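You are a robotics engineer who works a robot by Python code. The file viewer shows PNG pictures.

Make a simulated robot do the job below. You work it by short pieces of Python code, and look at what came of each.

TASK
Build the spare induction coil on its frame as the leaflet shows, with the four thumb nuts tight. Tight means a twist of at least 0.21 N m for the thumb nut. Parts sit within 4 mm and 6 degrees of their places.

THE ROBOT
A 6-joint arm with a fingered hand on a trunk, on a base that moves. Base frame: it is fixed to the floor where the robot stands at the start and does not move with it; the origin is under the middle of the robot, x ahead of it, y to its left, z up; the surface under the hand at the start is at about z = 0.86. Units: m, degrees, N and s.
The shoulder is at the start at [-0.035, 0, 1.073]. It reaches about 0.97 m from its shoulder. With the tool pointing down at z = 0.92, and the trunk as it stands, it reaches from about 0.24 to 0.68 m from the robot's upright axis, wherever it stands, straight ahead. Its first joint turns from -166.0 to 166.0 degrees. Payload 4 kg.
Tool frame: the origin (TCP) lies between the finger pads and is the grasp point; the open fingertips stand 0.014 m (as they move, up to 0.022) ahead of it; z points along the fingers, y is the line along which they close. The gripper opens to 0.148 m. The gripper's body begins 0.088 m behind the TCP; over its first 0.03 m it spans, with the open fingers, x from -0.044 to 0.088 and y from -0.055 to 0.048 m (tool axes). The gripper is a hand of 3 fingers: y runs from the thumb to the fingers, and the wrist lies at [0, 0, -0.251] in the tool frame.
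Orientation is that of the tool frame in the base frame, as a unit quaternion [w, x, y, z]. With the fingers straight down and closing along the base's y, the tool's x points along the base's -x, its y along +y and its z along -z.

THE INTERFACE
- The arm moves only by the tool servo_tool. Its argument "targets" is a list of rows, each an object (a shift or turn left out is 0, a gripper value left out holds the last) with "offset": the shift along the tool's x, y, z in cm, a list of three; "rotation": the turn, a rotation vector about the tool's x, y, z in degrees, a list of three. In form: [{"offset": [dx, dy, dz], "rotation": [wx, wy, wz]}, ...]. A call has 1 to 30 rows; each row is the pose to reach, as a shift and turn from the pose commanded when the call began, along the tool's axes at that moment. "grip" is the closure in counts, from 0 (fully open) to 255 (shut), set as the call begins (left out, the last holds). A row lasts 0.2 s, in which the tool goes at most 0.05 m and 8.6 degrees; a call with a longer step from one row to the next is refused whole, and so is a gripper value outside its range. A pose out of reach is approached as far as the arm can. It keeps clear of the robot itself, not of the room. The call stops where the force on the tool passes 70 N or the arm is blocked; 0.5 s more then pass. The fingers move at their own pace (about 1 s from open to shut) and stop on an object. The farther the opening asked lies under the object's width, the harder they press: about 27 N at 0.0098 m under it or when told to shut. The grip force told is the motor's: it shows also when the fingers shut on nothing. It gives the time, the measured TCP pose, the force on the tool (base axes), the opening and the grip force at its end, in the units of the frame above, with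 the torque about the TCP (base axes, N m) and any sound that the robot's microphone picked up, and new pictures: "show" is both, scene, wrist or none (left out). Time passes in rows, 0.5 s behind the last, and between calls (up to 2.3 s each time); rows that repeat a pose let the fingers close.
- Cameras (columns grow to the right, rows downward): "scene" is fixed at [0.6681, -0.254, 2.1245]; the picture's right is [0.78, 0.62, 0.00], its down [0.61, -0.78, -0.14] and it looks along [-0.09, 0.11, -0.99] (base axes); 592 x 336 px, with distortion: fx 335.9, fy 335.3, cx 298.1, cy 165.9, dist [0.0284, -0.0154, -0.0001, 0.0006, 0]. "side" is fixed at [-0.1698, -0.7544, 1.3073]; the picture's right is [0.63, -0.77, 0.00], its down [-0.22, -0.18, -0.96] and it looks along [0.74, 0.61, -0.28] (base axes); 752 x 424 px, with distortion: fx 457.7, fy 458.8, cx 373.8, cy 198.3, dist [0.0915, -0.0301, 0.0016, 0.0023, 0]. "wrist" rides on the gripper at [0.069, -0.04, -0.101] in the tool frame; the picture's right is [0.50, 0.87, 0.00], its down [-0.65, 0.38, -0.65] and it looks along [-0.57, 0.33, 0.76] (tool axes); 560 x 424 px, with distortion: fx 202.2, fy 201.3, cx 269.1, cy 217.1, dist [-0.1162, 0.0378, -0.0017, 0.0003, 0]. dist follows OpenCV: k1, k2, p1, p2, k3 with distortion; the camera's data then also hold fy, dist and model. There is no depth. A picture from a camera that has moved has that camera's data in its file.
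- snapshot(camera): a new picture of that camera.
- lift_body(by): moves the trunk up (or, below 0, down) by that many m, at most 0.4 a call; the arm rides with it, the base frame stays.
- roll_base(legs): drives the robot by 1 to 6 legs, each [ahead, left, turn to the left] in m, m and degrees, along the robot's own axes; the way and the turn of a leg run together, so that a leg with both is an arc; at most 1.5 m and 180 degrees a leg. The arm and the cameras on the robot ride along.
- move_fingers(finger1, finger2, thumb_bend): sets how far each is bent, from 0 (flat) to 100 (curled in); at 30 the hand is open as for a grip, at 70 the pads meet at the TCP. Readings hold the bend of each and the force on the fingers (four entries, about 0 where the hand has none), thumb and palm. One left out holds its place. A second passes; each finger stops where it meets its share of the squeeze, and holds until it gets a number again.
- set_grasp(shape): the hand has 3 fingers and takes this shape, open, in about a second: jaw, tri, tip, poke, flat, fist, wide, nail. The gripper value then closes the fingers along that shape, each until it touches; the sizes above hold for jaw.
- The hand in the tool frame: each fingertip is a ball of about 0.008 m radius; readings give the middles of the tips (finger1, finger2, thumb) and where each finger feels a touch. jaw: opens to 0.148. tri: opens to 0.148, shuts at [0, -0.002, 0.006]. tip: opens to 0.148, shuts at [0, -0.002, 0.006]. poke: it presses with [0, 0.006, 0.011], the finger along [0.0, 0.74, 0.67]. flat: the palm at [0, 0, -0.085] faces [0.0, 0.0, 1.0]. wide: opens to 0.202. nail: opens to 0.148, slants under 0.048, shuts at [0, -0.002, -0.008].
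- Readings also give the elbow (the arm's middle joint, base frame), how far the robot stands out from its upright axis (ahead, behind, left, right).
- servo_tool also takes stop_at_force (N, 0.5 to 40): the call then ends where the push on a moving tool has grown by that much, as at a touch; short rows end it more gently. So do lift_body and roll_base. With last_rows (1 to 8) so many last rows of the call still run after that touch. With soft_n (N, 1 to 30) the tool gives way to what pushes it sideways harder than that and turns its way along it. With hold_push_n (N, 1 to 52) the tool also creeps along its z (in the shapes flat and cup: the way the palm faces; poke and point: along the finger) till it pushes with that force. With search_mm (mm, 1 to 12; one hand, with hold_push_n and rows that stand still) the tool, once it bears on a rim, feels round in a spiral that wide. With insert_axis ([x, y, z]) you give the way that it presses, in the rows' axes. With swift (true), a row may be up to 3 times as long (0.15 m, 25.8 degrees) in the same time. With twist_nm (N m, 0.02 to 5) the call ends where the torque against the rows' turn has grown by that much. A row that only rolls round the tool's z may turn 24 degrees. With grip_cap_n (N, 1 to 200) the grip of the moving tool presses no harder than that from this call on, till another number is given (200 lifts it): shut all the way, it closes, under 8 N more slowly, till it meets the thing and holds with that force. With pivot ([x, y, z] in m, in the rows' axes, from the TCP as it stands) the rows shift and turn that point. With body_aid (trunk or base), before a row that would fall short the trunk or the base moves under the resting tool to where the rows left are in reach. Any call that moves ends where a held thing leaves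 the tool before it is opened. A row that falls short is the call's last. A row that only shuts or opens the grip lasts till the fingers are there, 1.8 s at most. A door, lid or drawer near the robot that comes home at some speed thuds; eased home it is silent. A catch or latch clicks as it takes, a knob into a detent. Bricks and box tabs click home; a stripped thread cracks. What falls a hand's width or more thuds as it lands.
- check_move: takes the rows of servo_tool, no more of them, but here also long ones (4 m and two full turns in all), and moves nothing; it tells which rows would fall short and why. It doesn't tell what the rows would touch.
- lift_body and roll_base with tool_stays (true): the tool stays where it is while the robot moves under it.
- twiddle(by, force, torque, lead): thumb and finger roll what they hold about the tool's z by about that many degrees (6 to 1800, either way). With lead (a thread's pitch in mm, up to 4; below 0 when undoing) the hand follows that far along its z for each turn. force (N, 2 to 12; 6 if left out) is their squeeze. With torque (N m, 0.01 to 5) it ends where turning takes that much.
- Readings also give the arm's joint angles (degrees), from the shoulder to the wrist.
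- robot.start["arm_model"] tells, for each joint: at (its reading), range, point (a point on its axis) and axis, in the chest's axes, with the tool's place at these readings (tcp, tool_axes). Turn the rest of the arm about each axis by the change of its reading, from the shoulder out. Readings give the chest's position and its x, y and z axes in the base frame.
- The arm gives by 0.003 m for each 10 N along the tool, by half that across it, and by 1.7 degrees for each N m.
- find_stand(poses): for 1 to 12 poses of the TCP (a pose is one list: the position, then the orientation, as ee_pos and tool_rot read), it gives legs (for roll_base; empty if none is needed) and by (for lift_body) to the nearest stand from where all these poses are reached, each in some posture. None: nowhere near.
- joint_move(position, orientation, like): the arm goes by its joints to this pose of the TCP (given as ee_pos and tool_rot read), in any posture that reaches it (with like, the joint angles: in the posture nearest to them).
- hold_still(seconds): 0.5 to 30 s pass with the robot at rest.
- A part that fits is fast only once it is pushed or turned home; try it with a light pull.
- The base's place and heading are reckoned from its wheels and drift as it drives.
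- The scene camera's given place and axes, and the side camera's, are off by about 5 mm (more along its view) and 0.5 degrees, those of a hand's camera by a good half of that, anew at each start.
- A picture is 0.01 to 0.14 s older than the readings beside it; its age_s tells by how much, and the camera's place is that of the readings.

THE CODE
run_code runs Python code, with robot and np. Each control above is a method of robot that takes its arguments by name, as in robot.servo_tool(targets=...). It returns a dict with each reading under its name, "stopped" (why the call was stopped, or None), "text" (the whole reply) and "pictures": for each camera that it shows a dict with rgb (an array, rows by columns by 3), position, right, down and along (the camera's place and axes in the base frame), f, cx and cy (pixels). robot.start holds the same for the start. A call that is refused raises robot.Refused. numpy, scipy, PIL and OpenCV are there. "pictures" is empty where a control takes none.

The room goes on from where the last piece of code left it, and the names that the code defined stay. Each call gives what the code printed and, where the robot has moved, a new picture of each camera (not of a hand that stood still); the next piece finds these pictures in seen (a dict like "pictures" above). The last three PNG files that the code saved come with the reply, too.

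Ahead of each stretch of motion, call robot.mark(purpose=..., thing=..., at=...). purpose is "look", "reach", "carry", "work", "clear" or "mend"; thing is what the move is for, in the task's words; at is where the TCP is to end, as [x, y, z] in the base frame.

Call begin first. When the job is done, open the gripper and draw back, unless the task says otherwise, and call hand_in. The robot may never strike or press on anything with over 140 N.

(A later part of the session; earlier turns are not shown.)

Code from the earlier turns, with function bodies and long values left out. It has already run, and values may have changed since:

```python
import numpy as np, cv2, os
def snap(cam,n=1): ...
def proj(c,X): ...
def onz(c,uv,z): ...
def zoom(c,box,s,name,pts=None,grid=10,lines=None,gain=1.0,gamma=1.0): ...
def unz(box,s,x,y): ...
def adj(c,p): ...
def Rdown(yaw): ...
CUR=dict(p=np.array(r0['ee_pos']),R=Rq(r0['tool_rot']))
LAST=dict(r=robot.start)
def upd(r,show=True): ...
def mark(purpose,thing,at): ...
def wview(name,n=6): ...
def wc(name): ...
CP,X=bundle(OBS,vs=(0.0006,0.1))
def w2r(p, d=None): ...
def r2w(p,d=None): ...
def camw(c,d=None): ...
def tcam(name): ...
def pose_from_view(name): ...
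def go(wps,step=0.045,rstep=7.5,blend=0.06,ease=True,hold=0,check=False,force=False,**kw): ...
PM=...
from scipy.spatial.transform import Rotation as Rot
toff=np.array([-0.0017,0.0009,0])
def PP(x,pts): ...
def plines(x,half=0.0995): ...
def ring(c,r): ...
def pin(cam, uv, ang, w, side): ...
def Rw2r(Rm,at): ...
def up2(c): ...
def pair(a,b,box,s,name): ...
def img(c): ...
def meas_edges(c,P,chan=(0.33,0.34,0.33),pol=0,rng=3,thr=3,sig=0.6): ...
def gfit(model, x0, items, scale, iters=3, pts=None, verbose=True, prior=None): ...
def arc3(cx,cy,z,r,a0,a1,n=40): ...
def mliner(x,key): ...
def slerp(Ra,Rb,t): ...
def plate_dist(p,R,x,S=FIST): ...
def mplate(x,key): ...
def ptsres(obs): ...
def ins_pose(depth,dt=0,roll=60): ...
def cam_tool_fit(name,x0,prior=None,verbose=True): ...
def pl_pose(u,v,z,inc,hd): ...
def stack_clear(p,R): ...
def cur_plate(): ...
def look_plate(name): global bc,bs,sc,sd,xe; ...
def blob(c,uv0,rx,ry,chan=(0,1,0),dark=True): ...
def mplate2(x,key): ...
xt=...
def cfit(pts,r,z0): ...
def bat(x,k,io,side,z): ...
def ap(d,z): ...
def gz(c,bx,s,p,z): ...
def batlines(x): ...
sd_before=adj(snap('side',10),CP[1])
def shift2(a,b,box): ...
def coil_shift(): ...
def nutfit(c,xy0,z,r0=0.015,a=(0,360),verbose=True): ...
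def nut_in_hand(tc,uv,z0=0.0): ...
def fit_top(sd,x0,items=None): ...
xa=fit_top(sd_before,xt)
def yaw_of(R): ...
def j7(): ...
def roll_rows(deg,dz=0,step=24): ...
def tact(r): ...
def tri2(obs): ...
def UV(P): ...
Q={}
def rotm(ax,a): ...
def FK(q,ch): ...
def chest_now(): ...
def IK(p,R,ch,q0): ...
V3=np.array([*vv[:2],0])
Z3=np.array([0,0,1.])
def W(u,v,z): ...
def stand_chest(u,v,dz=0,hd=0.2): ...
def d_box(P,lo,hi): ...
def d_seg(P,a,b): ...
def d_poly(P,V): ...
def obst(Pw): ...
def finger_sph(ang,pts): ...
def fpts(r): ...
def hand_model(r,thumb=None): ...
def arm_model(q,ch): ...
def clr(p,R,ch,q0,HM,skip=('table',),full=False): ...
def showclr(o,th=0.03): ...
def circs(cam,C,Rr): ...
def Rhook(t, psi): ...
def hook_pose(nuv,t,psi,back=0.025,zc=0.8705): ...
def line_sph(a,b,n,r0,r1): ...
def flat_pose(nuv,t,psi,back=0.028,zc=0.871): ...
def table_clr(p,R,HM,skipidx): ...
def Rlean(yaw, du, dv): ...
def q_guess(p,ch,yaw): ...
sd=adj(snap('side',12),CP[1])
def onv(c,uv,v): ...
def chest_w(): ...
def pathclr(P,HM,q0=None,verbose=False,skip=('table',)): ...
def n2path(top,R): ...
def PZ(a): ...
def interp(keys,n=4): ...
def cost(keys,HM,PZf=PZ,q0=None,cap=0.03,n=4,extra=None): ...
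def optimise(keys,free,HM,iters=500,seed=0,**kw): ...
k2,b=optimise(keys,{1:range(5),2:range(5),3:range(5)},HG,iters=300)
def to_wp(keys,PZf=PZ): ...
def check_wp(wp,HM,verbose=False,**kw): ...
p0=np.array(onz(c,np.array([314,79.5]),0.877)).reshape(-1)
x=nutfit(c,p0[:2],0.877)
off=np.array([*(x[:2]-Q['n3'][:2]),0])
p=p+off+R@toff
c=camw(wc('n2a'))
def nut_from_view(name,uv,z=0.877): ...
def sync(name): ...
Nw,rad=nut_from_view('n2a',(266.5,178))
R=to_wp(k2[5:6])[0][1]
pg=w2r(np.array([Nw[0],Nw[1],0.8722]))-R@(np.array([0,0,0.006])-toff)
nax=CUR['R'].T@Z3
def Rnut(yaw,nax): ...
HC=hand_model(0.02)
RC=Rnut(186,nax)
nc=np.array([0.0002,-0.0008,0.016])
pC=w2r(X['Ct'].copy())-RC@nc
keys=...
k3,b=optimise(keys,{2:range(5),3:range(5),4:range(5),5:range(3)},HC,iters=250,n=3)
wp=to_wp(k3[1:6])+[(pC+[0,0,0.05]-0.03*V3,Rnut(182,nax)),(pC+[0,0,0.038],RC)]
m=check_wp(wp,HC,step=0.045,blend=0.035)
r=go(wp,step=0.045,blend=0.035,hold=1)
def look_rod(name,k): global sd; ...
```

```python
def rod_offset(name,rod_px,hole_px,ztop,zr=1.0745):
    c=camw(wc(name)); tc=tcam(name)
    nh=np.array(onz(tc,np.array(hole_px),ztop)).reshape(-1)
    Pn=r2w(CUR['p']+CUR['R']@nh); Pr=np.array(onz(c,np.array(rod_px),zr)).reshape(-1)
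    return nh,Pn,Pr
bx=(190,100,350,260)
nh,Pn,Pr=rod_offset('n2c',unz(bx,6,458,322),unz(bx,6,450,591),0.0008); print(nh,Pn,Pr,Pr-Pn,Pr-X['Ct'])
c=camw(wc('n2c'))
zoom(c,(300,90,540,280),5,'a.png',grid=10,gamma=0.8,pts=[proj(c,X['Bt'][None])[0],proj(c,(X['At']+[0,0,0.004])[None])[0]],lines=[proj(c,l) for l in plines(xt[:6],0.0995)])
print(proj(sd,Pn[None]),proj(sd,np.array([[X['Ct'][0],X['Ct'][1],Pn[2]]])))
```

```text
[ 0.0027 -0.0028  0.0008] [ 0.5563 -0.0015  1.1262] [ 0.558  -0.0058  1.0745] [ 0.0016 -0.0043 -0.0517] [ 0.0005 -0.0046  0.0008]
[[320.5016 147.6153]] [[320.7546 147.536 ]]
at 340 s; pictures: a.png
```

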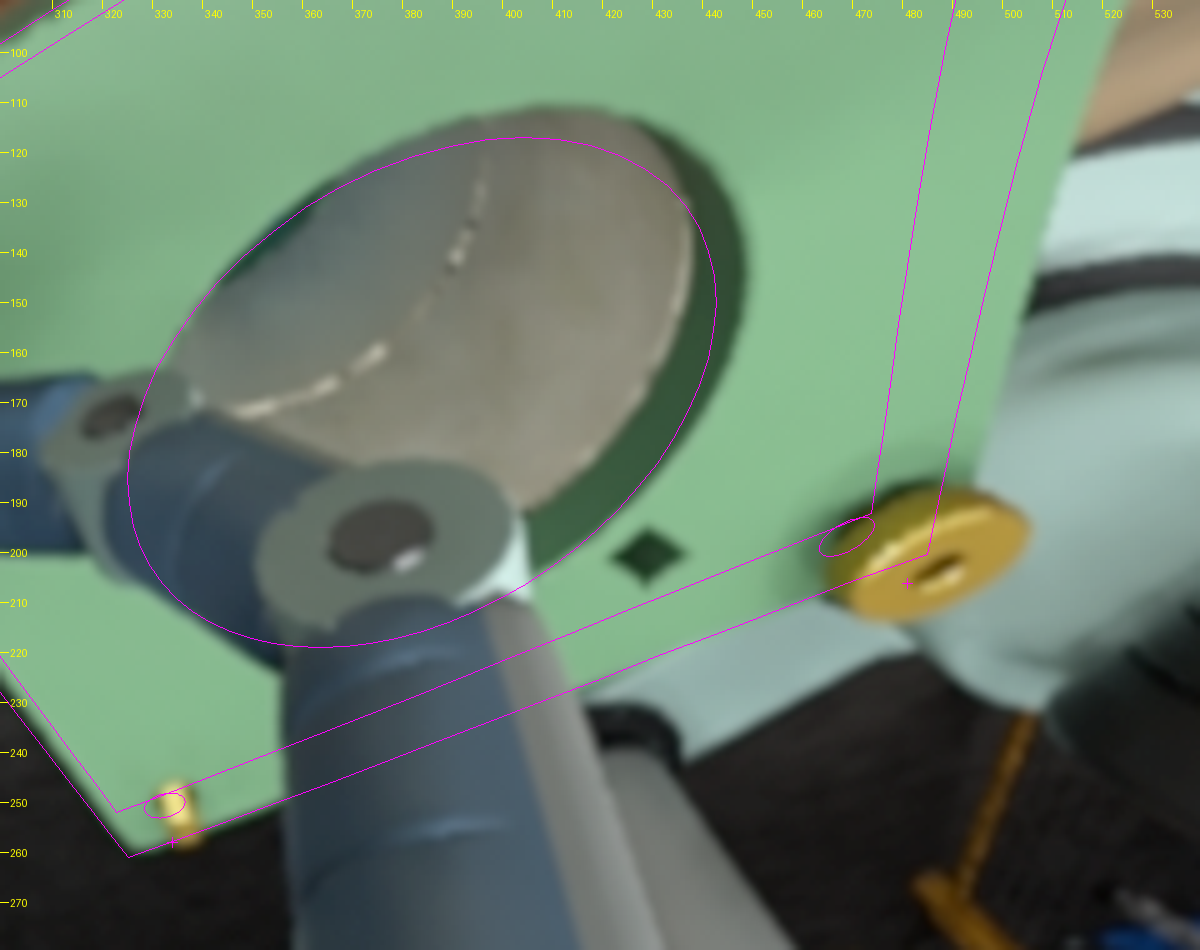

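```python
P0=CUR['p'].copy()
pt=P0+[0.00125,-0.0039,0]
def lower(pt,R,zs,f=3):
    return go([(np.array([pt[0],pt[1],z]),R) for z in zs],step=0.008,blend=0.003,stop_at_force=f)
r=lower(pt,RC,(1.108,1.094,1.080)); print(pt,tact(LAST['r']))
def side_rod(k,n=10):
    global sd
    sd=adj(snap('side',n),CP[1]); b=proj(sd,X[k+'t'][None])[0]; box=(int(b[0])-25,int(b[1])-25,int(b[0])+25,int(b[1])+15)
    zoom(sd,box,18,'b.png',grid=5,gamma=0.7,lines=[proj(sd,np.array([X[k+'t'],X[k+'t']+[0,0,0.04]]))])
side_rod('C')
```

```text
t 342.8 p [0.5611, 0.0006, 1.0837] yaw -174.13 z-axis [-0.0383  0.0292 -0.9988] F [-0.4, -1.4, 0.1] T [0.0, -0.07, 0.0] w 0.027 gf 16.1 stop stopped in row 8: the force on the tool changed by as much as was asked; the commanded pose now lies on the row's line, as far along as the tool got
   q [-22.0, 10.3, 0.0, 84.1, -1.5, 77.5, -163.6] bend [65.0, 65.0, 62.0] ff [13.0, 13.3, 0.0, 0.1, 16.4, 0.0]
   >> touch: [[0.0113, 0.0069, 0.0046], [-0.0123, 0.0044, 0.0048], [0.0004, -0.0162, 0.0061]]
   >> joints allow a turn about the tool's z of: [330.0, 0.0]
   >> stopped in row 8: the force on the tool changed by as much as was asked; the commanded pose now lies on the row's line, as far along as the tool got
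[0.5565 0.0015 1.1272] (array([ 0.0003, -0.002 ]), np.float64(0.019367171872593462))
at 343 s; pictures: scene, wrist, side, b.png
```

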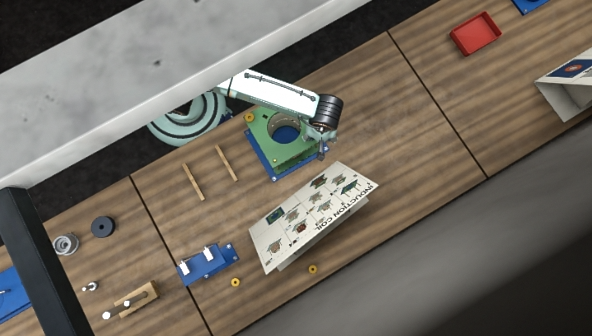

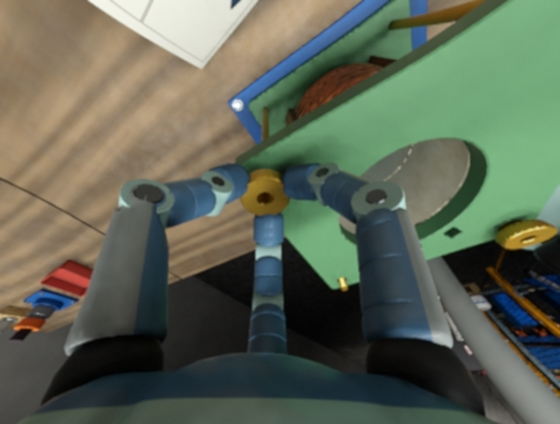

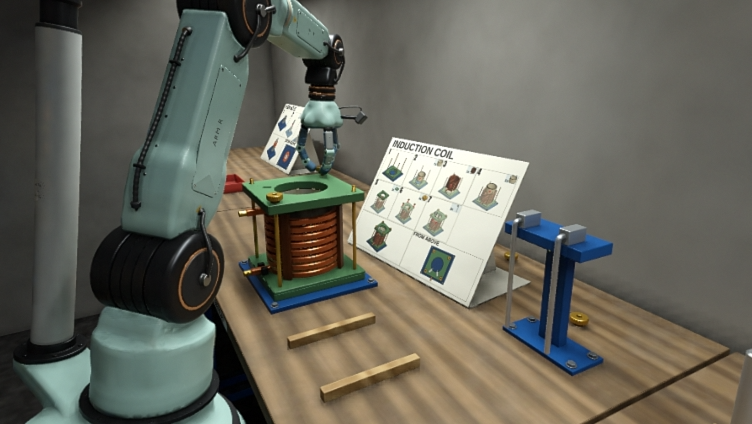

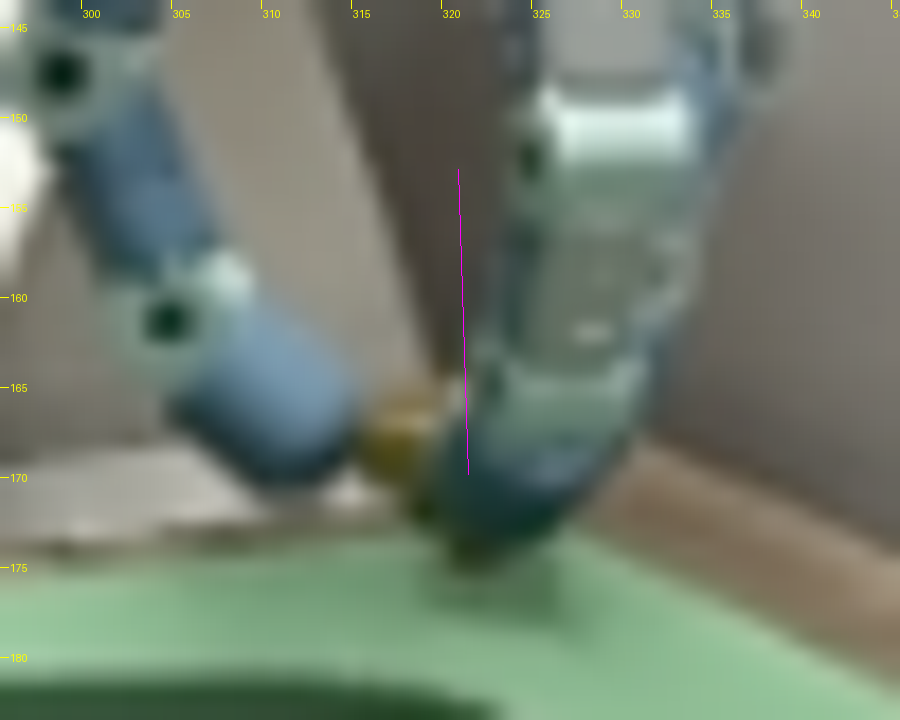

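```python
def stroke(deg,dz,axis=None,step=18,twist=0.15,grip=None,cap=None,pre=0.0,piv=None,wait=0):
    ax=np.array([0,0,1.]) if axis is None else np.array(axis)
    n=int(np.ceil(abs(deg)/step))
    rows=[{"offset":(100*(pre+dz*(i+1)/n)*ax).tolist(),"rotation":(ax*deg*(i+1)/n).tolist()} for i in range(n)]
    c_=tact(LAST['r'])[0] if piv is None else piv
    kw=dict(pivot=[float(c_[0]),float(c_[1]),0.006],twist_nm=twist)
    if grip is not None: kw['grip']=grip
    if cap is not None: kw['grip_cap_n']=cap
    j0=j7(); r=robot.servo_tool(targets=rows+[rows[-1]]*wait,**kw); upd(r); return r,j7()-j0
mark('work','thumb nut',(CUR['p']+[0,0,-0.005]).tolist())
turned=0
ax=-(CUR['R'].T@Z3)
try:
    r,a=stroke(326,0.0012,ax,pre=0.0005)
except robot.Refused as e:
    print('refused',e); r,a=stroke(255,0.0009,ax,step=8.5,pre=0.0005)
turned+=a; print(turned,tact(r))
side_rod('C')
```

```text
t 347.2 p [0.5606, -0.0014, 1.085] yaw -140.27 z-axis [-0.0502  0.0059 -0.9987] F [-1.6, 0.7, 1.2] T [0.01, -0.03, -0.01] w 0.0265 gf 16.2 stop None
   q [-22.4, 11.0, 0.0, 83.3, -2.6, 78.7, 163.1] bend [65.0, 65.0, 62.0] ff [12.6, 13.3, 0.1, 0.2, 17.5, 0.0]
   >> touch: [[0.012, 0.0053, 0.0045], [-0.0136, 0.0053, 0.0051], [0.0006, -0.0155, 0.0037]]
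   >> joints allow a turn about the tool's z of: [10.0, -330.0]
326.7 (array([ 0.0002, -0.002 ]), np.float64(0.01940184513724472))
at 347 s; pictures: scene, wrist, side, b.png
```

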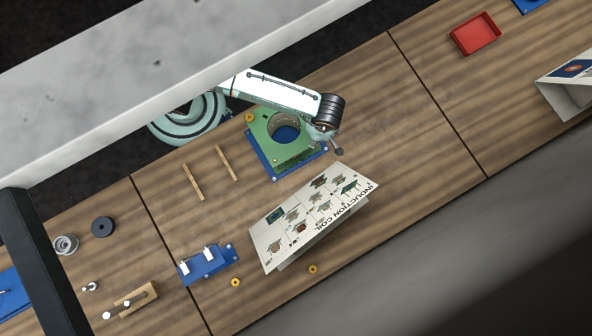

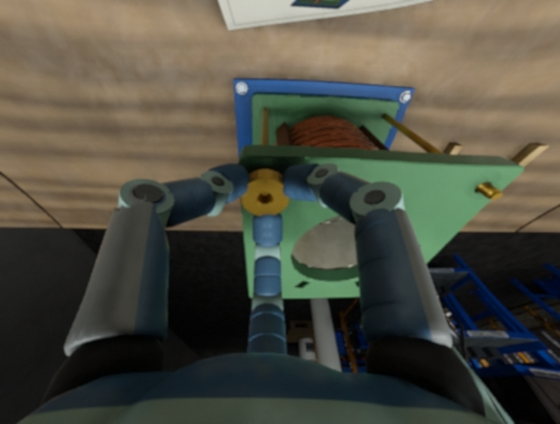

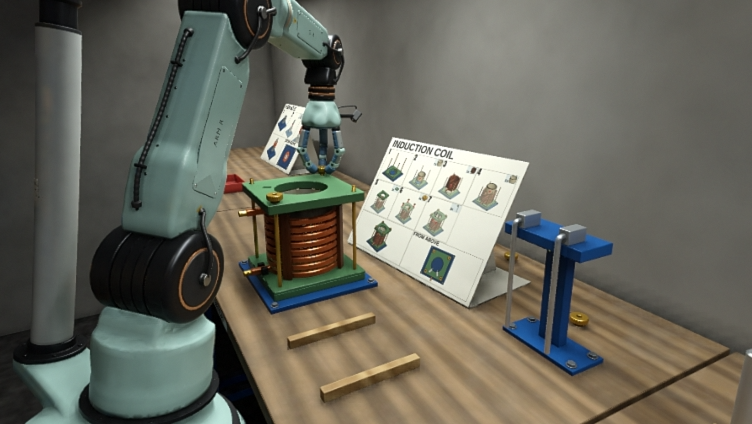

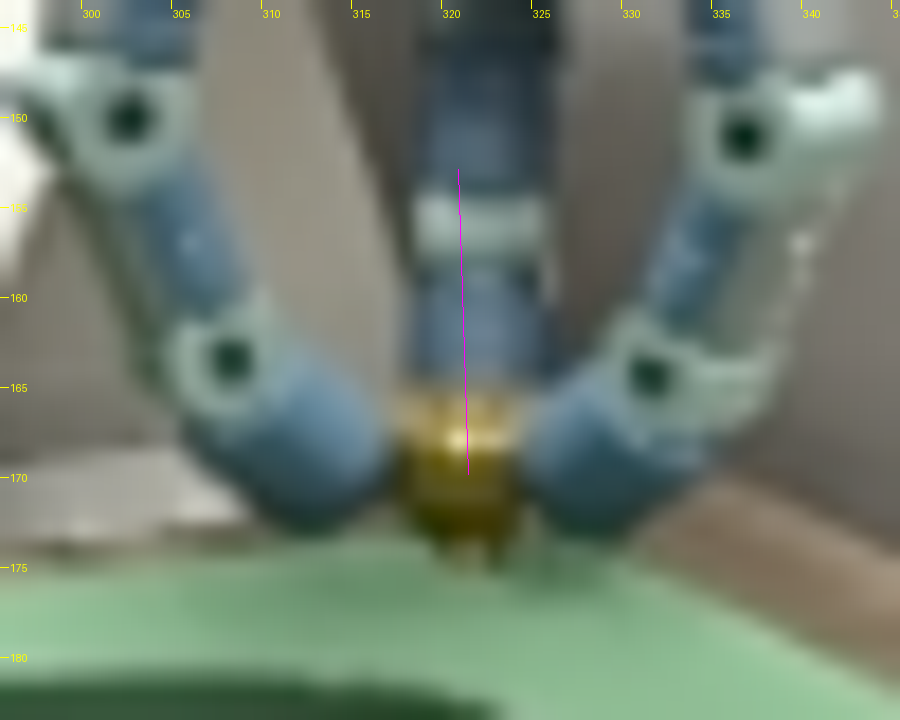

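```python
def rewind(to=-166,dz=0.0,openg=188,centre=True,upright=True):
    c_=tact(LAST['r'])[0] if centre else np.zeros(2)
    R0=CUR['R']; deg=to-j7(); n=int(np.ceil(abs(deg)/23.0))
    zt=R0.T@(-Z3); axv=np.cross([0,0,1.],zt); tl=axv*(1 if upright else 0)   # rotvec that stands the tool upright
    rows=[{"offset":[0,0,0]}]
    for i in range(n):
        f=min(1,(i+1)/6); Rr=Rot.from_rotvec(tl*f)*Rot.from_euler('z',deg*(i+1)/n,degrees=True)
        off=f*np.array([c_[0],c_[1],dz])+np.array([0,0,0.006])-Rot.from_rotvec(tl*f).apply([0,0,0.006])
        rows.append({"offset":(100*off).tolist(),"rotation":np.degrees(Rr.as_rotvec()).tolist()})
    r=robot.servo_tool(targets=rows,grip=openg); upd(r); return r
def close(cap=12):
    r=robot.servo_tool(targets=[{"offset":[0,0,0]}],grip=255,grip_cap_n=cap); upd(r); print('   tact',tact(r)); return r
r=rewind()
side_rod('C')
wview('n2e',6); zoom(tcam('n2e'),(220,150,320,250),8,'c.png',grid=10,gamma=0.7)
```

```text
t 351.4 p [0.5619, -0.001, 1.0835] yaw -170.76 z-axis [-0.0067 -0.0048 -1.    ] F [-1.1, 0.3, -1.1] T [0.0, -0.01, 0.01] w 0.0402 gf 0.0 stop None
   q [-23.2, 9.8, 0.0, 85.1, -4.4, 75.9, -165.1] bend [59.0, 60.0, 59.0] ff [0.0, 0.0, 0.1, 0.0, 0.1, 0.0]
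   >> joints allow a turn about the tool's z of: [330.0, 0.0]
at 351 s; pictures: scene, wrist, side, b.png, c.png
```

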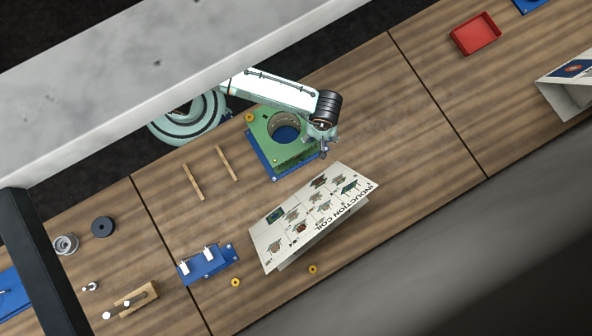

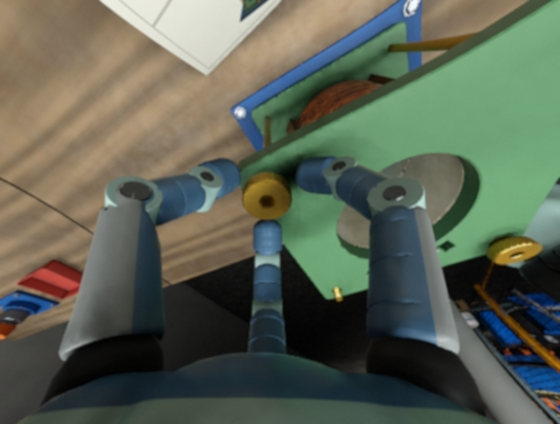

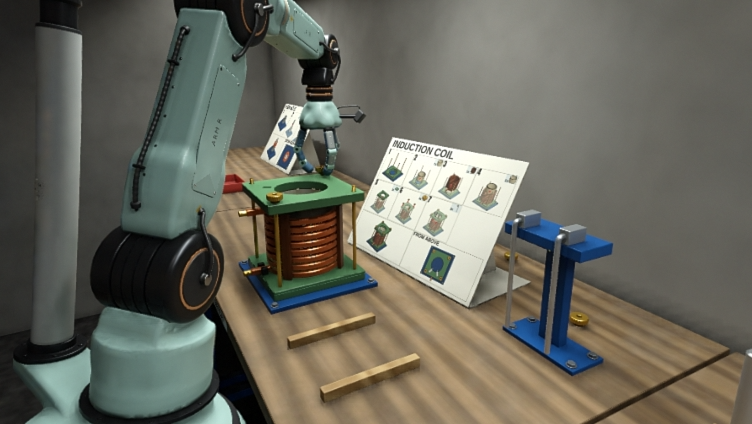

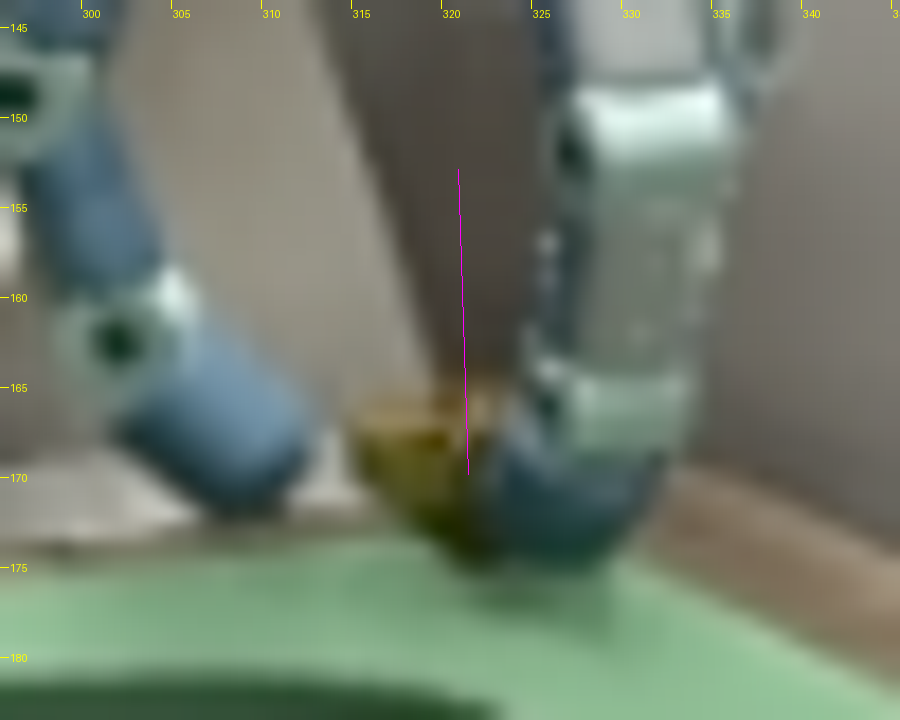

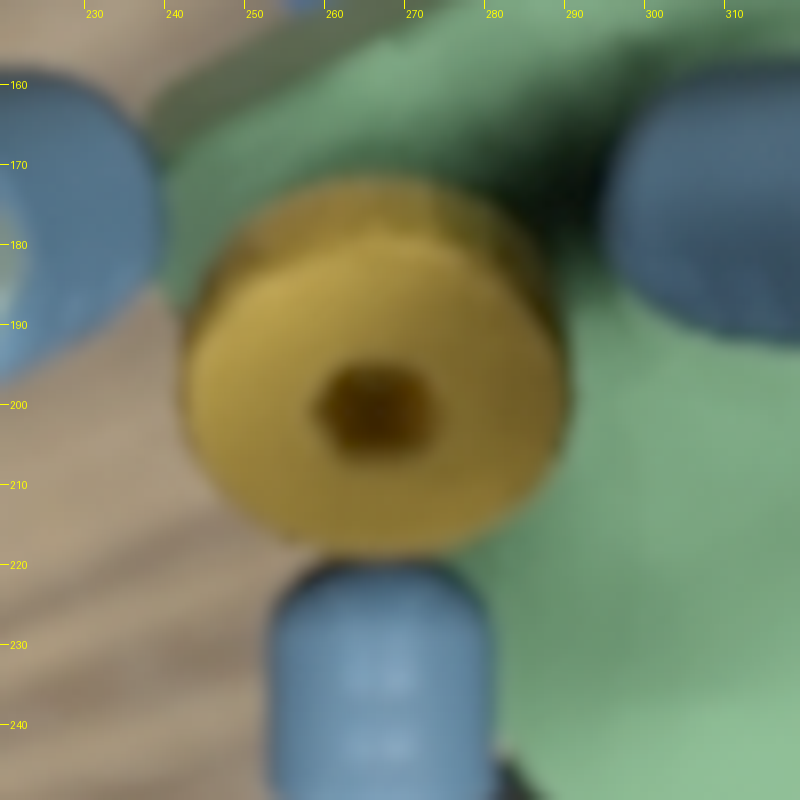

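```python
for i in range(2):
    close(10)
    r,a=stroke(328,0.00115,step=20,twist=0.15); turned+=a; print('turned',turned)
    if r['stopped']: break
    if i==0: rewind()
side_rod('C')
wview('n2f',6); zoom(tcam('n2f'),(220,150,320,250),8,'c.png',grid=10,gamma=0.7)
```

```text
t 352.7 p [0.5622, -0.0009, 1.0831] yaw -171.08 z-axis [-0.0054 -0.0033 -1.    ] F [1.6, -1.1, 1.0] T [0.02, 0.0, -0.01] w 0.0263 gf 7.1 stop None
   q [-23.2, 9.8, 0.0, 85.2, -4.4, 75.8, -164.8] bend [64.0, 63.0, 63.0] ff [4.2, 5.0, 0.0, 0.0, 5.6, 0.1]
   >> mean force: [0.2, 0.11, 0.0]
   >> touch: [[0.0116, 0.0079, 0.0051], [-0.0127, 0.0069, 0.0055], [-0.0008, -0.0145, 0.006]]
   >> joints allow a turn about the tool's z of: [330.0, 0.0]
   tact (array([-0.0004,  0.0016]), np.float64(0.020145388801934214))
t 356.6 p [0.5615, -0.001, 1.0812] yaw -139.03 z-axis [ 0.002  -0.0053 -1.    ] F [2.9, -2.2, -0.2] T [-0.03, -0.05, 0.05] w 0.0248 gf 9.8 stop None
   q [-23.4, 9.6, 0.0, 85.7, -4.6, 75.3, 163.3] bend [64.0, 64.0, 64.0] ff [8.3, 8.9, 0.0, 0.1, 10.0, 0.0]
   >> touch: [[0.0137, 0.0069, 0.0049], [-0.0114, 0.0072, 0.0051], [-0.0017, -0.0135, 0.0058]]
   >> joints allow a turn about the tool's z of: [10.0, -330.0]
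turned 654.8
t 360.9 p [0.5608, -0.0003, 1.0812] yaw -169.38 z-axis [-0.0044  0.001  -1.    ] F [0.7, -0.6, -0.4] T [0.0, -0.02, -0.01] w 0.0392 gf 0.1 stop None
   q [-23.1, 9.5, 0.0, 85.9, -4.1, 75.4, -166.6] bend [60.0, 60.0, 60.0] ff [0.1, 0.1, 0.0, 0.0, 0.0, 0.0]
   >> joints allow a turn about the tool's z of: [330.0, 0.0]
t 362.2 p [0.5608, -0.0001, 1.0807] yaw -169.70 z-axis [-0.0059  0.0023 -1.    ] F [-0.5, -0.5, -0.4] T [-0.01, 0.0, 0.01] w 0.0268 gf 6.6 stop None
   q [-23.1, 9.5, 0.0, 85.9, -4.1, 75.3, -166.3] bend [64.0, 64.0, 62.0] ff [3.9, 4.7, 0.0, 0.1, 4.0, 0.0]
   >> mean force: [0.0, -0.1, 0.09]
   >> touch: [[0.0106, 0.0078, 0.0049], [-0.0104, 0.0078, 0.0064], [-0.0013, -0.017, 0.006]]
   >> joints allow a turn about the tool's z of: [330.0, 0.0]
   tact (array([ 0.0009, -0.0026]), np.float64(0.020831744375809366))
t 366.3 p [0.5615, -0.0031, 1.0805] yaw -137.54 z-axis [-0.0039  0.0061 -1.    ] F [0.9, -1.1, 0.1] T [-0.01, 0.0, 0.01] w 0.0268 gf 6.8 stop None
   q [-22.8, 9.3, 0.0, 86.3, -3.7, 74.9, 161.1] bend [64.0, 64.0, 62.0] ff [5.4, 6.4, 0.1, 0.0, 5.7, 0.1]
   >> touch: [[0.0113, 0.0071, 0.0049], [-0.0116, 0.0065, 0.0065], [-0.0009, -0.017, 0.006]]
   >> joints allow a turn about the tool's z of: [10.0, -330.0]
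turned 982.1999999999999
at 366 s; pictures: scene, wrist, side, b.png, c.png
```

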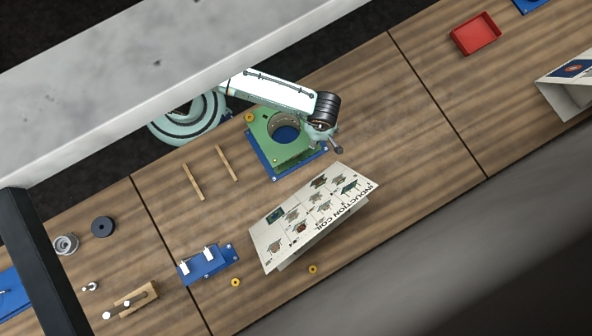

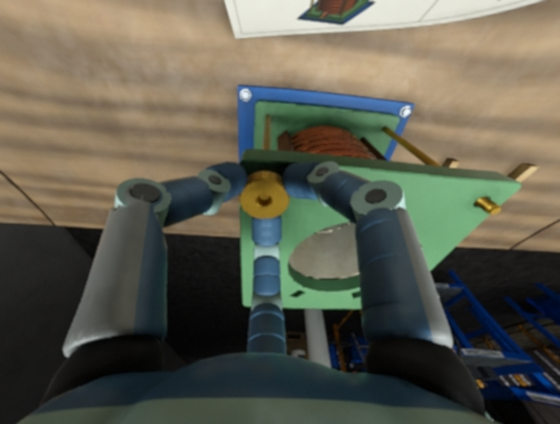

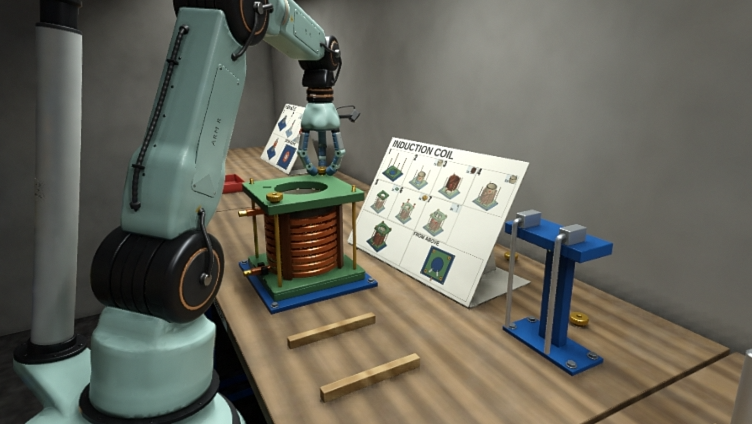

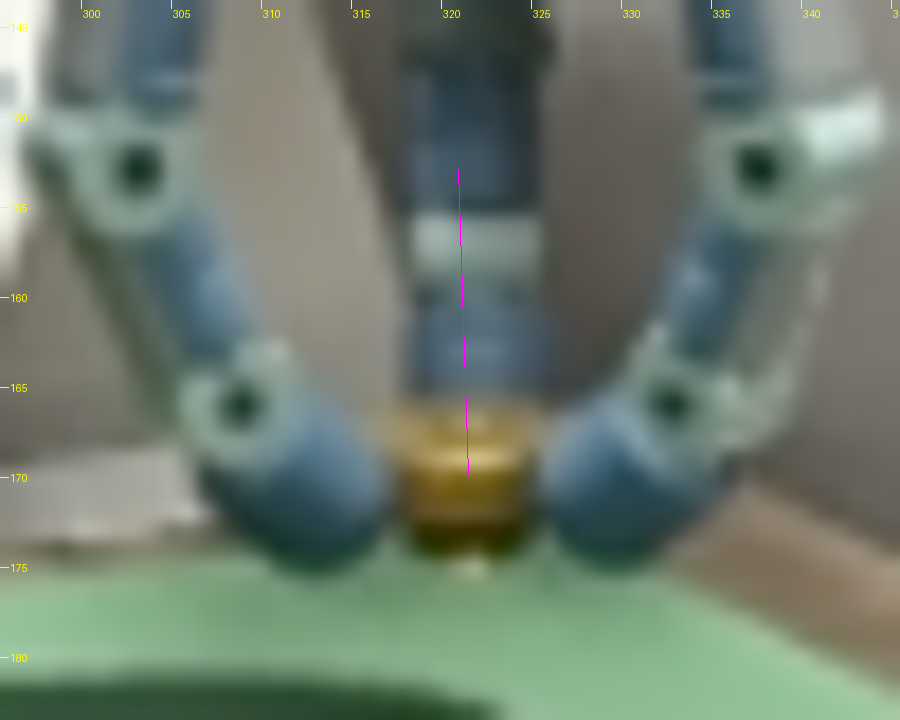

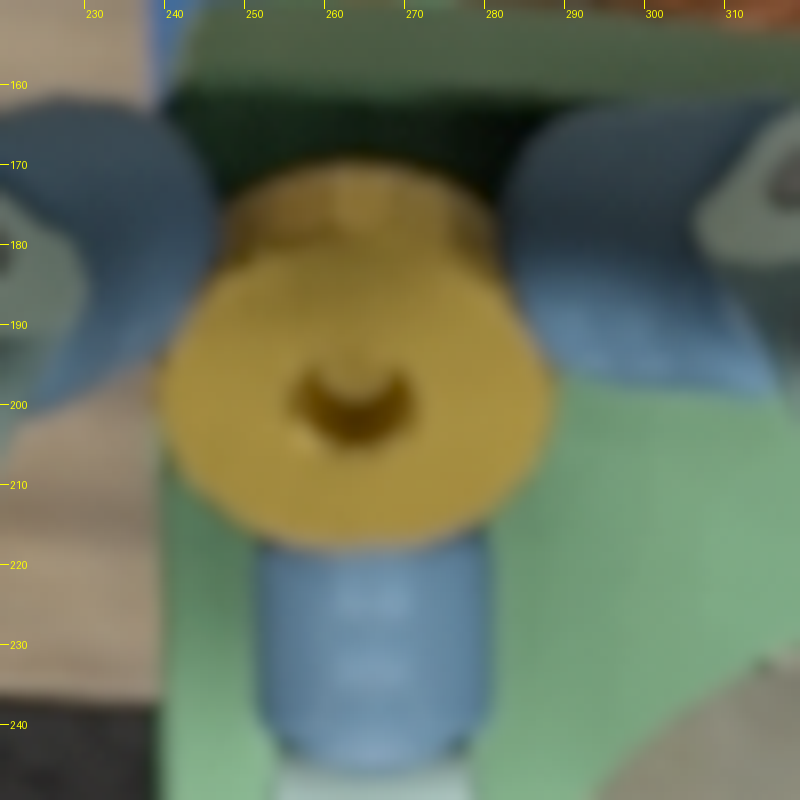

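```python
def rewind(to=-166,dz=0.0,openg=188,gain=0.5,upright=True):
    c_=tact(LAST['r'])[0]*gain
    R0=CUR['R']; deg=to-j7(); n=max(3,int(np.ceil(abs(deg)/23.0)))
    zt=R0.T@(-Z3); axv=np.cross([0,0,1.],zt); tl=axv*(1 if (upright and np.linalg.norm(axv)>0.012) else 0)
    rows=[{"offset":[0,0,0]}]
    for i in range(n):
        f=min(1,(i+1)/min(n,6)); Rr=Rot.from_rotvec(tl*f)*Rot.from_euler('z',deg*(i+1)/n,degrees=True)
        off=f*np.array([c_[0],c_[1],dz])+np.array([0,0,0.006])-Rot.from_rotvec(tl*f).apply([0,0,0.006])
        rows.append({"offset":(100*off).tolist(),"rotation":np.degrees(Rr.as_rotvec()).tolist()})
    r=robot.servo_tool(targets=rows,grip=openg); upd(r); return r
def plate_dz():
    global sd
    sd=adj(snap('side',16),CP[1])
    G=dict(chan=(0,1,0),rng=2.0)
    it=[(sd,('R',-0.04,0.085),G,0.4),(sd,('R',-0.085,0.085,-0.016),G,0.4),(sd,('F',-0.085,0.085,-0.016),G,0.4),(sd,('F',-0.06,0.07),G,0.4),(sd,('K',-0.06,0.03),dict(chan=(-0.5,1,-0.5),rng=2.0),0.4),(sd,('bore',-40,60),G,0.4)]
    f=lambda s_: gfit(mplate2,xa,[(s_,)+i[1:] for i in it],[.001,.001,.001,.3,.3,.3,.001,.001],prior={0:(xt[0],0.0005),1:(xt[1],0.0005),3:(xt[3],0.2),6:(xt[6],0.0001),7:(xt[7],0.0001)},iters=3,verbose=False)[0]
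    x0_,x1_=f(sd_before),f(sd)
    print('plate dz at A,B,C,D mm',np.round(1000*(PP(x1_[:6],[PM['h'+k] for k in 'ABCD'])-PP(x0_[:6],[PM['h'+k] for k in 'ABCD']))[:,2],2))
for i in range(2):
    rewind(dz=-0.0005); close(12)
    r,a=stroke(328,0.0008,step=14,twist=0.12); turned+=a; print('turned',turned)
    if r['stopped']: break
plate_dz(); side_rod('C')
```

```text
t 370.7 p [0.5613, -0.002, 1.0806] yaw -170.34 z-axis [-0.0043  0.0011 -1.    ] F [-0.3, -0.4, 0.0] T [0.04, -0.02, 0.03] w 0.0395 gf 0.1 stop None
   q [-23.0, 9.6, 0.0, 85.8, -4.0, 75.2, -165.9] bend [60.0, 59.0, 59.0] ff [0.2, 0.0, 0.0, 0.1, 0.0, 0.1]
   >> joints allow a turn about the tool's z of: [330.0, 0.0]
t 371.8 p [0.5613, -0.0017, 1.0807] yaw -170.59 z-axis [-0.0015  0.0013 -1.    ] F [-0.5, 0.3, -0.2] T [0.0, 0.01, -0.02] w 0.0243 gf 8.5 stop None
   q [-23.0, 9.6, 0.0, 85.8, -4.0, 75.2, -165.7] bend [64.0, 63.0, 63.0] ff [5.5, 6.3, 0.1, 0.0, 5.5, 0.0]
   >> mean force: [0.09, 0.59, 0.13]
   >> touch: [[0.0116, 0.0075, 0.0057], [-0.0137, 0.0091, 0.0063], [0.0012, -0.0152, 0.0062]]
   >> joints allow a turn about the tool's z of: [330.0, 0.0]
   tact (array([-0.0013, -0.0017]), np.float64(0.020246024525569364))
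t 377.1 p [0.5617, -0.0011, 1.0787] yaw -138.77 z-axis [-0.0071 -0.0012 -1.    ] F [-1.7, 2.7, 0.6] T [0.01, 0.0, 0.0] w 0.0247 gf 11.9 stop None
   q [-23.0, 9.9, 0.0, 85.5, -4.0, 75.4, 162.5] bend [65.0, 63.0, 63.0] ff [10.4, 10.8, 0.0, 0.1, 10.4, 0.1]
   >> touch: [[0.0109, 0.0072, 0.0046], [-0.0135, 0.0082, 0.0057], [0.0011, -0.0153, 0.0062]]
   >> joints allow a turn about the tool's z of: [10.0, -330.0]
turned 1310.3999999999999
t 381.8 p [0.5617, -0.0017, 1.0816] yaw -169.86 z-axis [-0.0072  0.0008 -1.    ] F [-0.9, -0.3, 0.1] T [0.01, -0.01, -0.02] w 0.0395 gf 0.0 stop None
   q [-23.0, 9.9, 0.0, 85.4, -4.0, 75.4, -166.4] bend [60.0, 59.0, 59.0] ff [0.0, 0.0, 0.0, 0.1, 0.1, 0.0]
   >> joints allow a turn about the tool's z of: [330.0, 0.0]
t 383.1 p [0.5614, -0.0015, 1.0811] yaw -170.18 z-axis [-0.0059  0.0023 -1.    ] F [-1.4, 0.3, -0.3] T [0.03, 0.02, 0.05] w 0.0254 gf 12.3 stop None
   q [-23.0, 9.8, 0.0, 85.6, -4.0, 75.3, -166.2] bend [64.0, 63.0, 63.0] ff [10.1, 10.4, 0.0, 0.1, 10.1, 0.0]
   >> mean force: [-0.3, 0.32, 0.02]
   >> touch: [[0.013, 0.0075, 0.0048], [-0.0142, 0.0072, 0.0053], [-0.0003, -0.0138, 0.0051]]
   >> joints allow a turn about the tool's z of: [330.0, 0.0]
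   tact (array([-0.001 ,  0.0007]), np.float64(0.01982086697992505))
t 387.8 p [0.5617, -0.0007, 1.0796] yaw -71.94 z-axis [-0.0066  0.003  -1.    ] F [0.2, -0.7, -0.9] T [-0.02, 0.0, 0.12] w 0.0257 gf 12.5 stop stopped in row 20: the torque grew by the amount asked; the commanded pose is now the measured one
   q [-23.1, 9.7, 0.0, 85.9, -4.0, 75.0, 95.8] bend [64.0, 64.0, 63.0] ff [11.0, 10.1, 0.0, 0.0, 11.6, 0.0]
   >> touch: [[0.0129, 0.006, 0.0045], [-0.0131, 0.0081, 0.0045], [0.0014, -0.014, 0.0045]]
   >> joints allow a turn about the tool's z of: [70.0, -260.0]
   >> stopped in row 20: the torque grew by the amount asked; the commanded pose is now the measured one
turned 1572.3999999999999
plate dz at A,B,C,D mm [ 0.24 -0.04 -0.01  0.27]
at 388 s; pictures: scene, wrist, side, b.png
```

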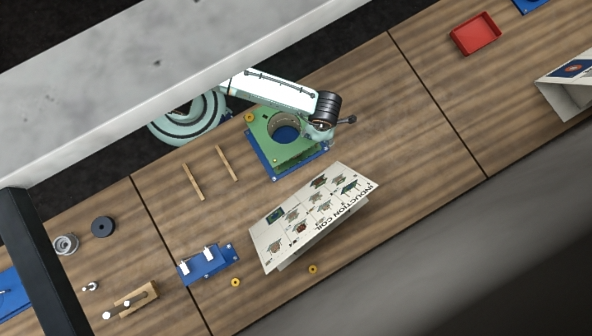

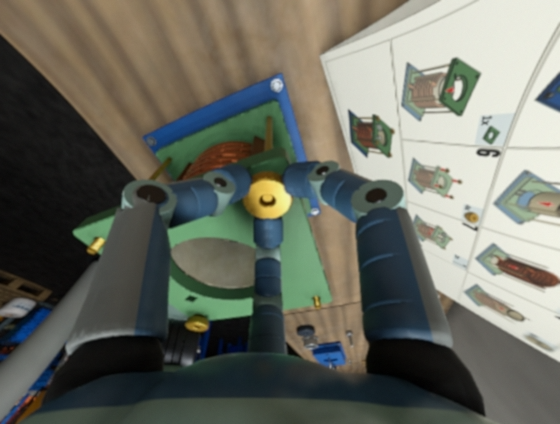

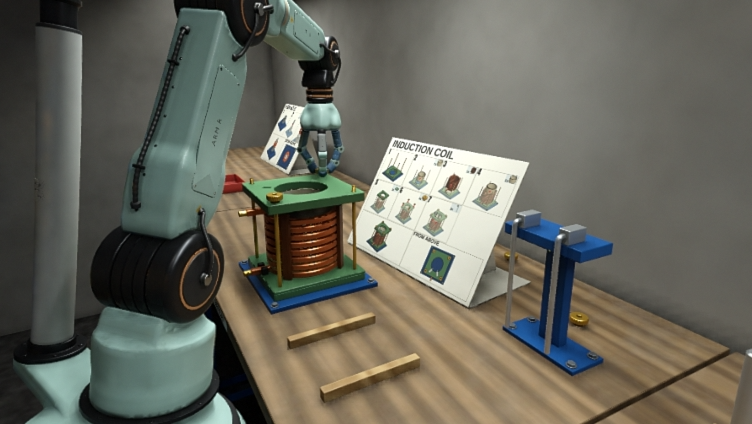

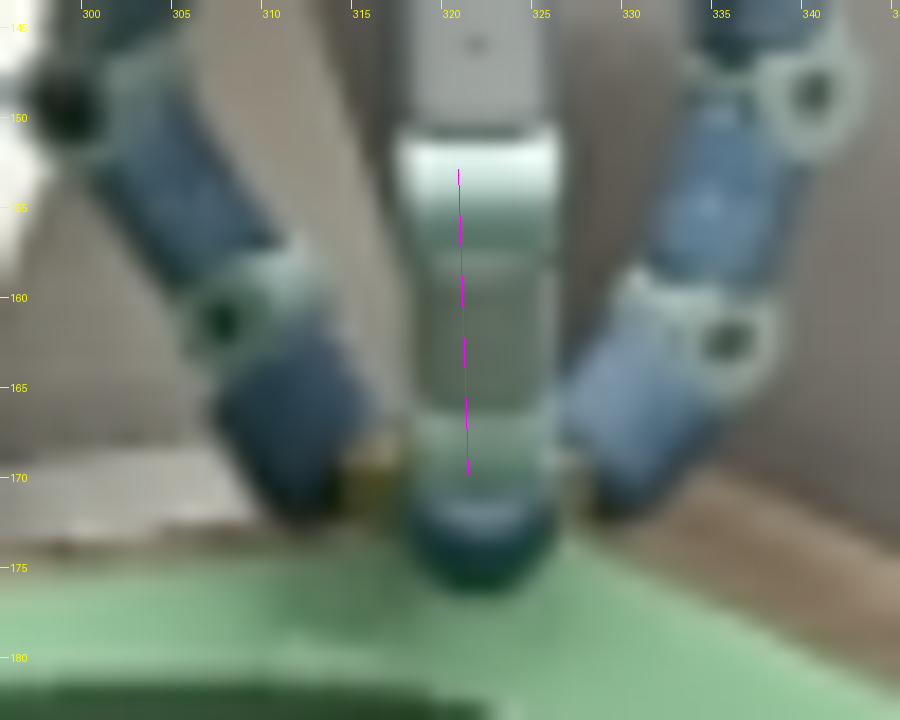

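```python
def tighten(target=0.30,maxdeg=66,step=3.0,cap=26):
    T0=max(0,LAST['r']['torque'][2])
    maxdeg=min(maxdeg,168-j7(),step*28)
    c_=tact(LAST['r'])[0]*0.5
    n=int(maxdeg//step)
    rows=[{"offset":[0,0,0]}]+[{"offset":[0,0,100*0.00125*step*(i+1)/360],"rotation":[0,0,step*(i+1)]} for i in range(n)]
    j0=j7(); r=robot.servo_tool(targets=rows,grip=255,grip_cap_n=cap,twist_nm=max(0.03,target-T0),pivot=[float(c_[0]),float(c_[1]),0.006]); upd(r)
    print('   turned',round(j7()-j0,1),'torque',r['torque'],{k:v for k,v in r.items() if 'sound' in k or 'heard' in k}); return r,j7()-j0
r,a=tighten(); turned+=a
print(r['text'])
plate_dz()
```

```text
t 392.6 p [0.5612, 0.0015, 1.0779] yaw -115.07 z-axis [-0.0067 -0.0026 -1.    ] F [0.2, 0.4, 0.0] T [-0.09, -0.02, 0.28] w 0.0254 gf 26.1 stop stopped in row 17: the torque grew by the amount asked; the commanded pose is now the measured one
   q [-23.5, 10.0, 0.0, 85.6, -4.3, 75.2, 139.4] bend [64.0, 65.0, 63.0] ff [29.4, 21.8, 0.0, 0.0, 21.8, 0.1]
   >> touch: [[0.0136, 0.0069, 0.0048], [-0.0107, 0.0077, 0.0051], [0.0022, -0.0119, 0.0041]]
   >> joints allow a turn about the tool's z of: [30.0, -310.0]
   >> stopped in row 17: the torque grew by the amount asked; the commanded pose is now the measured one
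   turned 43.6 torque [-0.09, -0.02, 0.28] {}
time: 392.6
ee_pos: [0.5612, 0.0015, 1.0779]
tool_rot: [0.002, 0.976, -0.217, -0.003]
ft_force: [0.2, 0.4, 0.0]
torque: [-0.09, -0.02, 0.28]
width: 0.0254
finger_force: 26.1
shape: tip
bend: [64.0, 65.0, 63.0]
finger forces: [29.4, 21.8, 0.0, 0.0, 21.8, 0.1]
fingertips: [[0.0182, 0.0088, 0.0048], [-0.0158, 0.0084, 0.0053], [-0.0002, -0.0164, 0.0044]]
touch: [[0.0136, 0.0069, 0.0048], [-0.0107, 0.0077, 0.0051], [0.0022, -0.0119, 0.0041]]
joint angles: [-23.5, 10.0, 0.0, 85.6, -4.3, 75.2, 139.4]
elbow: [0.2479, -0.1335, 1.3826]
joints allow a turn about the tool's z of: [30.0, -310.0]
trunk travel left (down, up): [-0.195, 0.122]
robot x, y, heading: [0.1286, -0.178, -0.1]
stands out: [0.542, 0.31, 0.358, 0.26]
chest position: [0.062, -0.1776, 1.0494]
chest axes: [[0.9835, 0.0015, -0.1807], [-0.0015, 1.0, -0.0002], [0.1807, 0.0004, 0.9835]]
stopped in row 17: the torque grew by the amount asked; the commanded pose is now the measured one
plate dz at A,B,C,D mm [ 0.32 -0.03 -0.1   0.26]
at 393 s; pictures: scene, wrist, side
```

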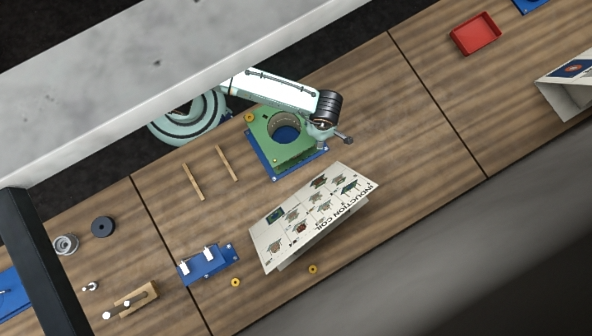

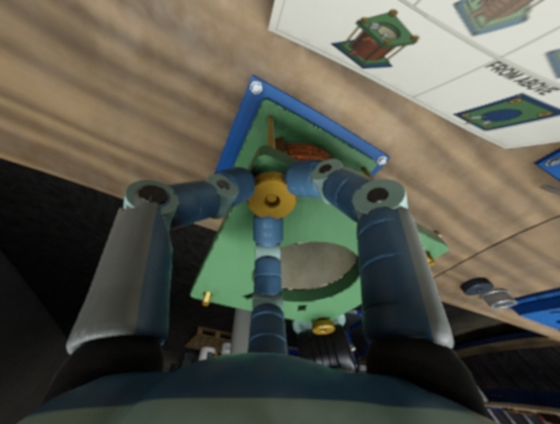

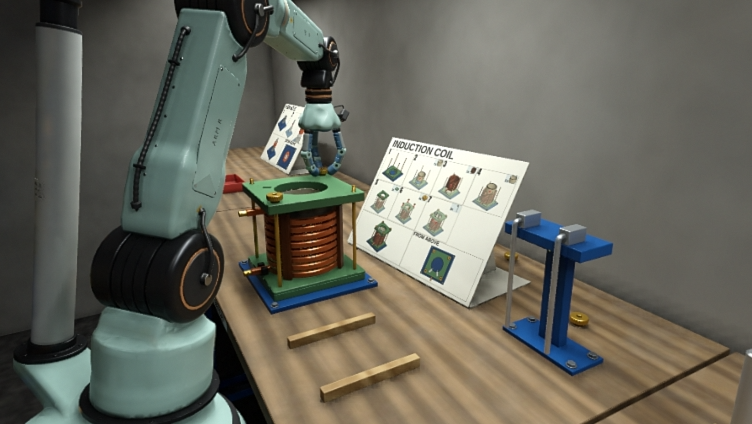

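```python
import inspect
sc=adj(snap('scene',6),CP[0]); sd=adj(snap('side',6),CP[1]); w_=snap('wrist',4)
zoom(sc,(100,20,500,336),3,'a.png',grid=20,gamma=0.8)
zoom(sd,(200,60,700,424),2.4,'b.png',grid=20,gamma=0.8)
zoom(w_,(0,0,560,424),2,'c.png',grid=20,gamma=0.8)
print(LAST['r']['text'])
```

```text
time: 392.6
ee_pos: [0.5612, 0.0015, 1.0779]
tool_rot: [0.002, 0.976, -0.217, -0.003]
ft_force: [0.2, 0.4, 0.0]
torque: [-0.09, -0.02, 0.28]
width: 0.0254
finger_force: 26.1
shape: tip
bend: [64.0, 65.0, 63.0]
finger forces: [29.4, 21.8, 0.0, 0.0, 21.8, 0.1]
fingertips: [[0.0182, 0.0088, 0.0048], [-0.0158, 0.0084, 0.0053], [-0.0002, -0.0164, 0.0044]]
touch: [[0.0136, 0.0069, 0.0048], [-0.0107, 0.0077, 0.0051], [0.0022, -0.0119, 0.0041]]
joint angles: [-23.5, 10.0, 0.0, 85.6, -4.3, 75.2, 139.4]
elbow: [0.2479, -0.1335, 1.3826]
joints allow a turn about the tool's z of: [30.0, -310.0]
trunk travel left (down, up): [-0.195, 0.122]
robot x, y, heading: [0.1286, -0.178, -0.1]
stands out: [0.542, 0.31, 0.358, 0.26]
chest position: [0.062, -0.1776, 1.0494]
chest axes: [[0.9835, 0.0015, -0.1807], [-0.0015, 1.0, -0.0002], [0.1807, 0.0004, 0.9835]]
stopped in row 17: the torque grew by the amount asked; the commanded pose is now the measured one
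at 393 s; pictures: a.png, b.png, c.png
```

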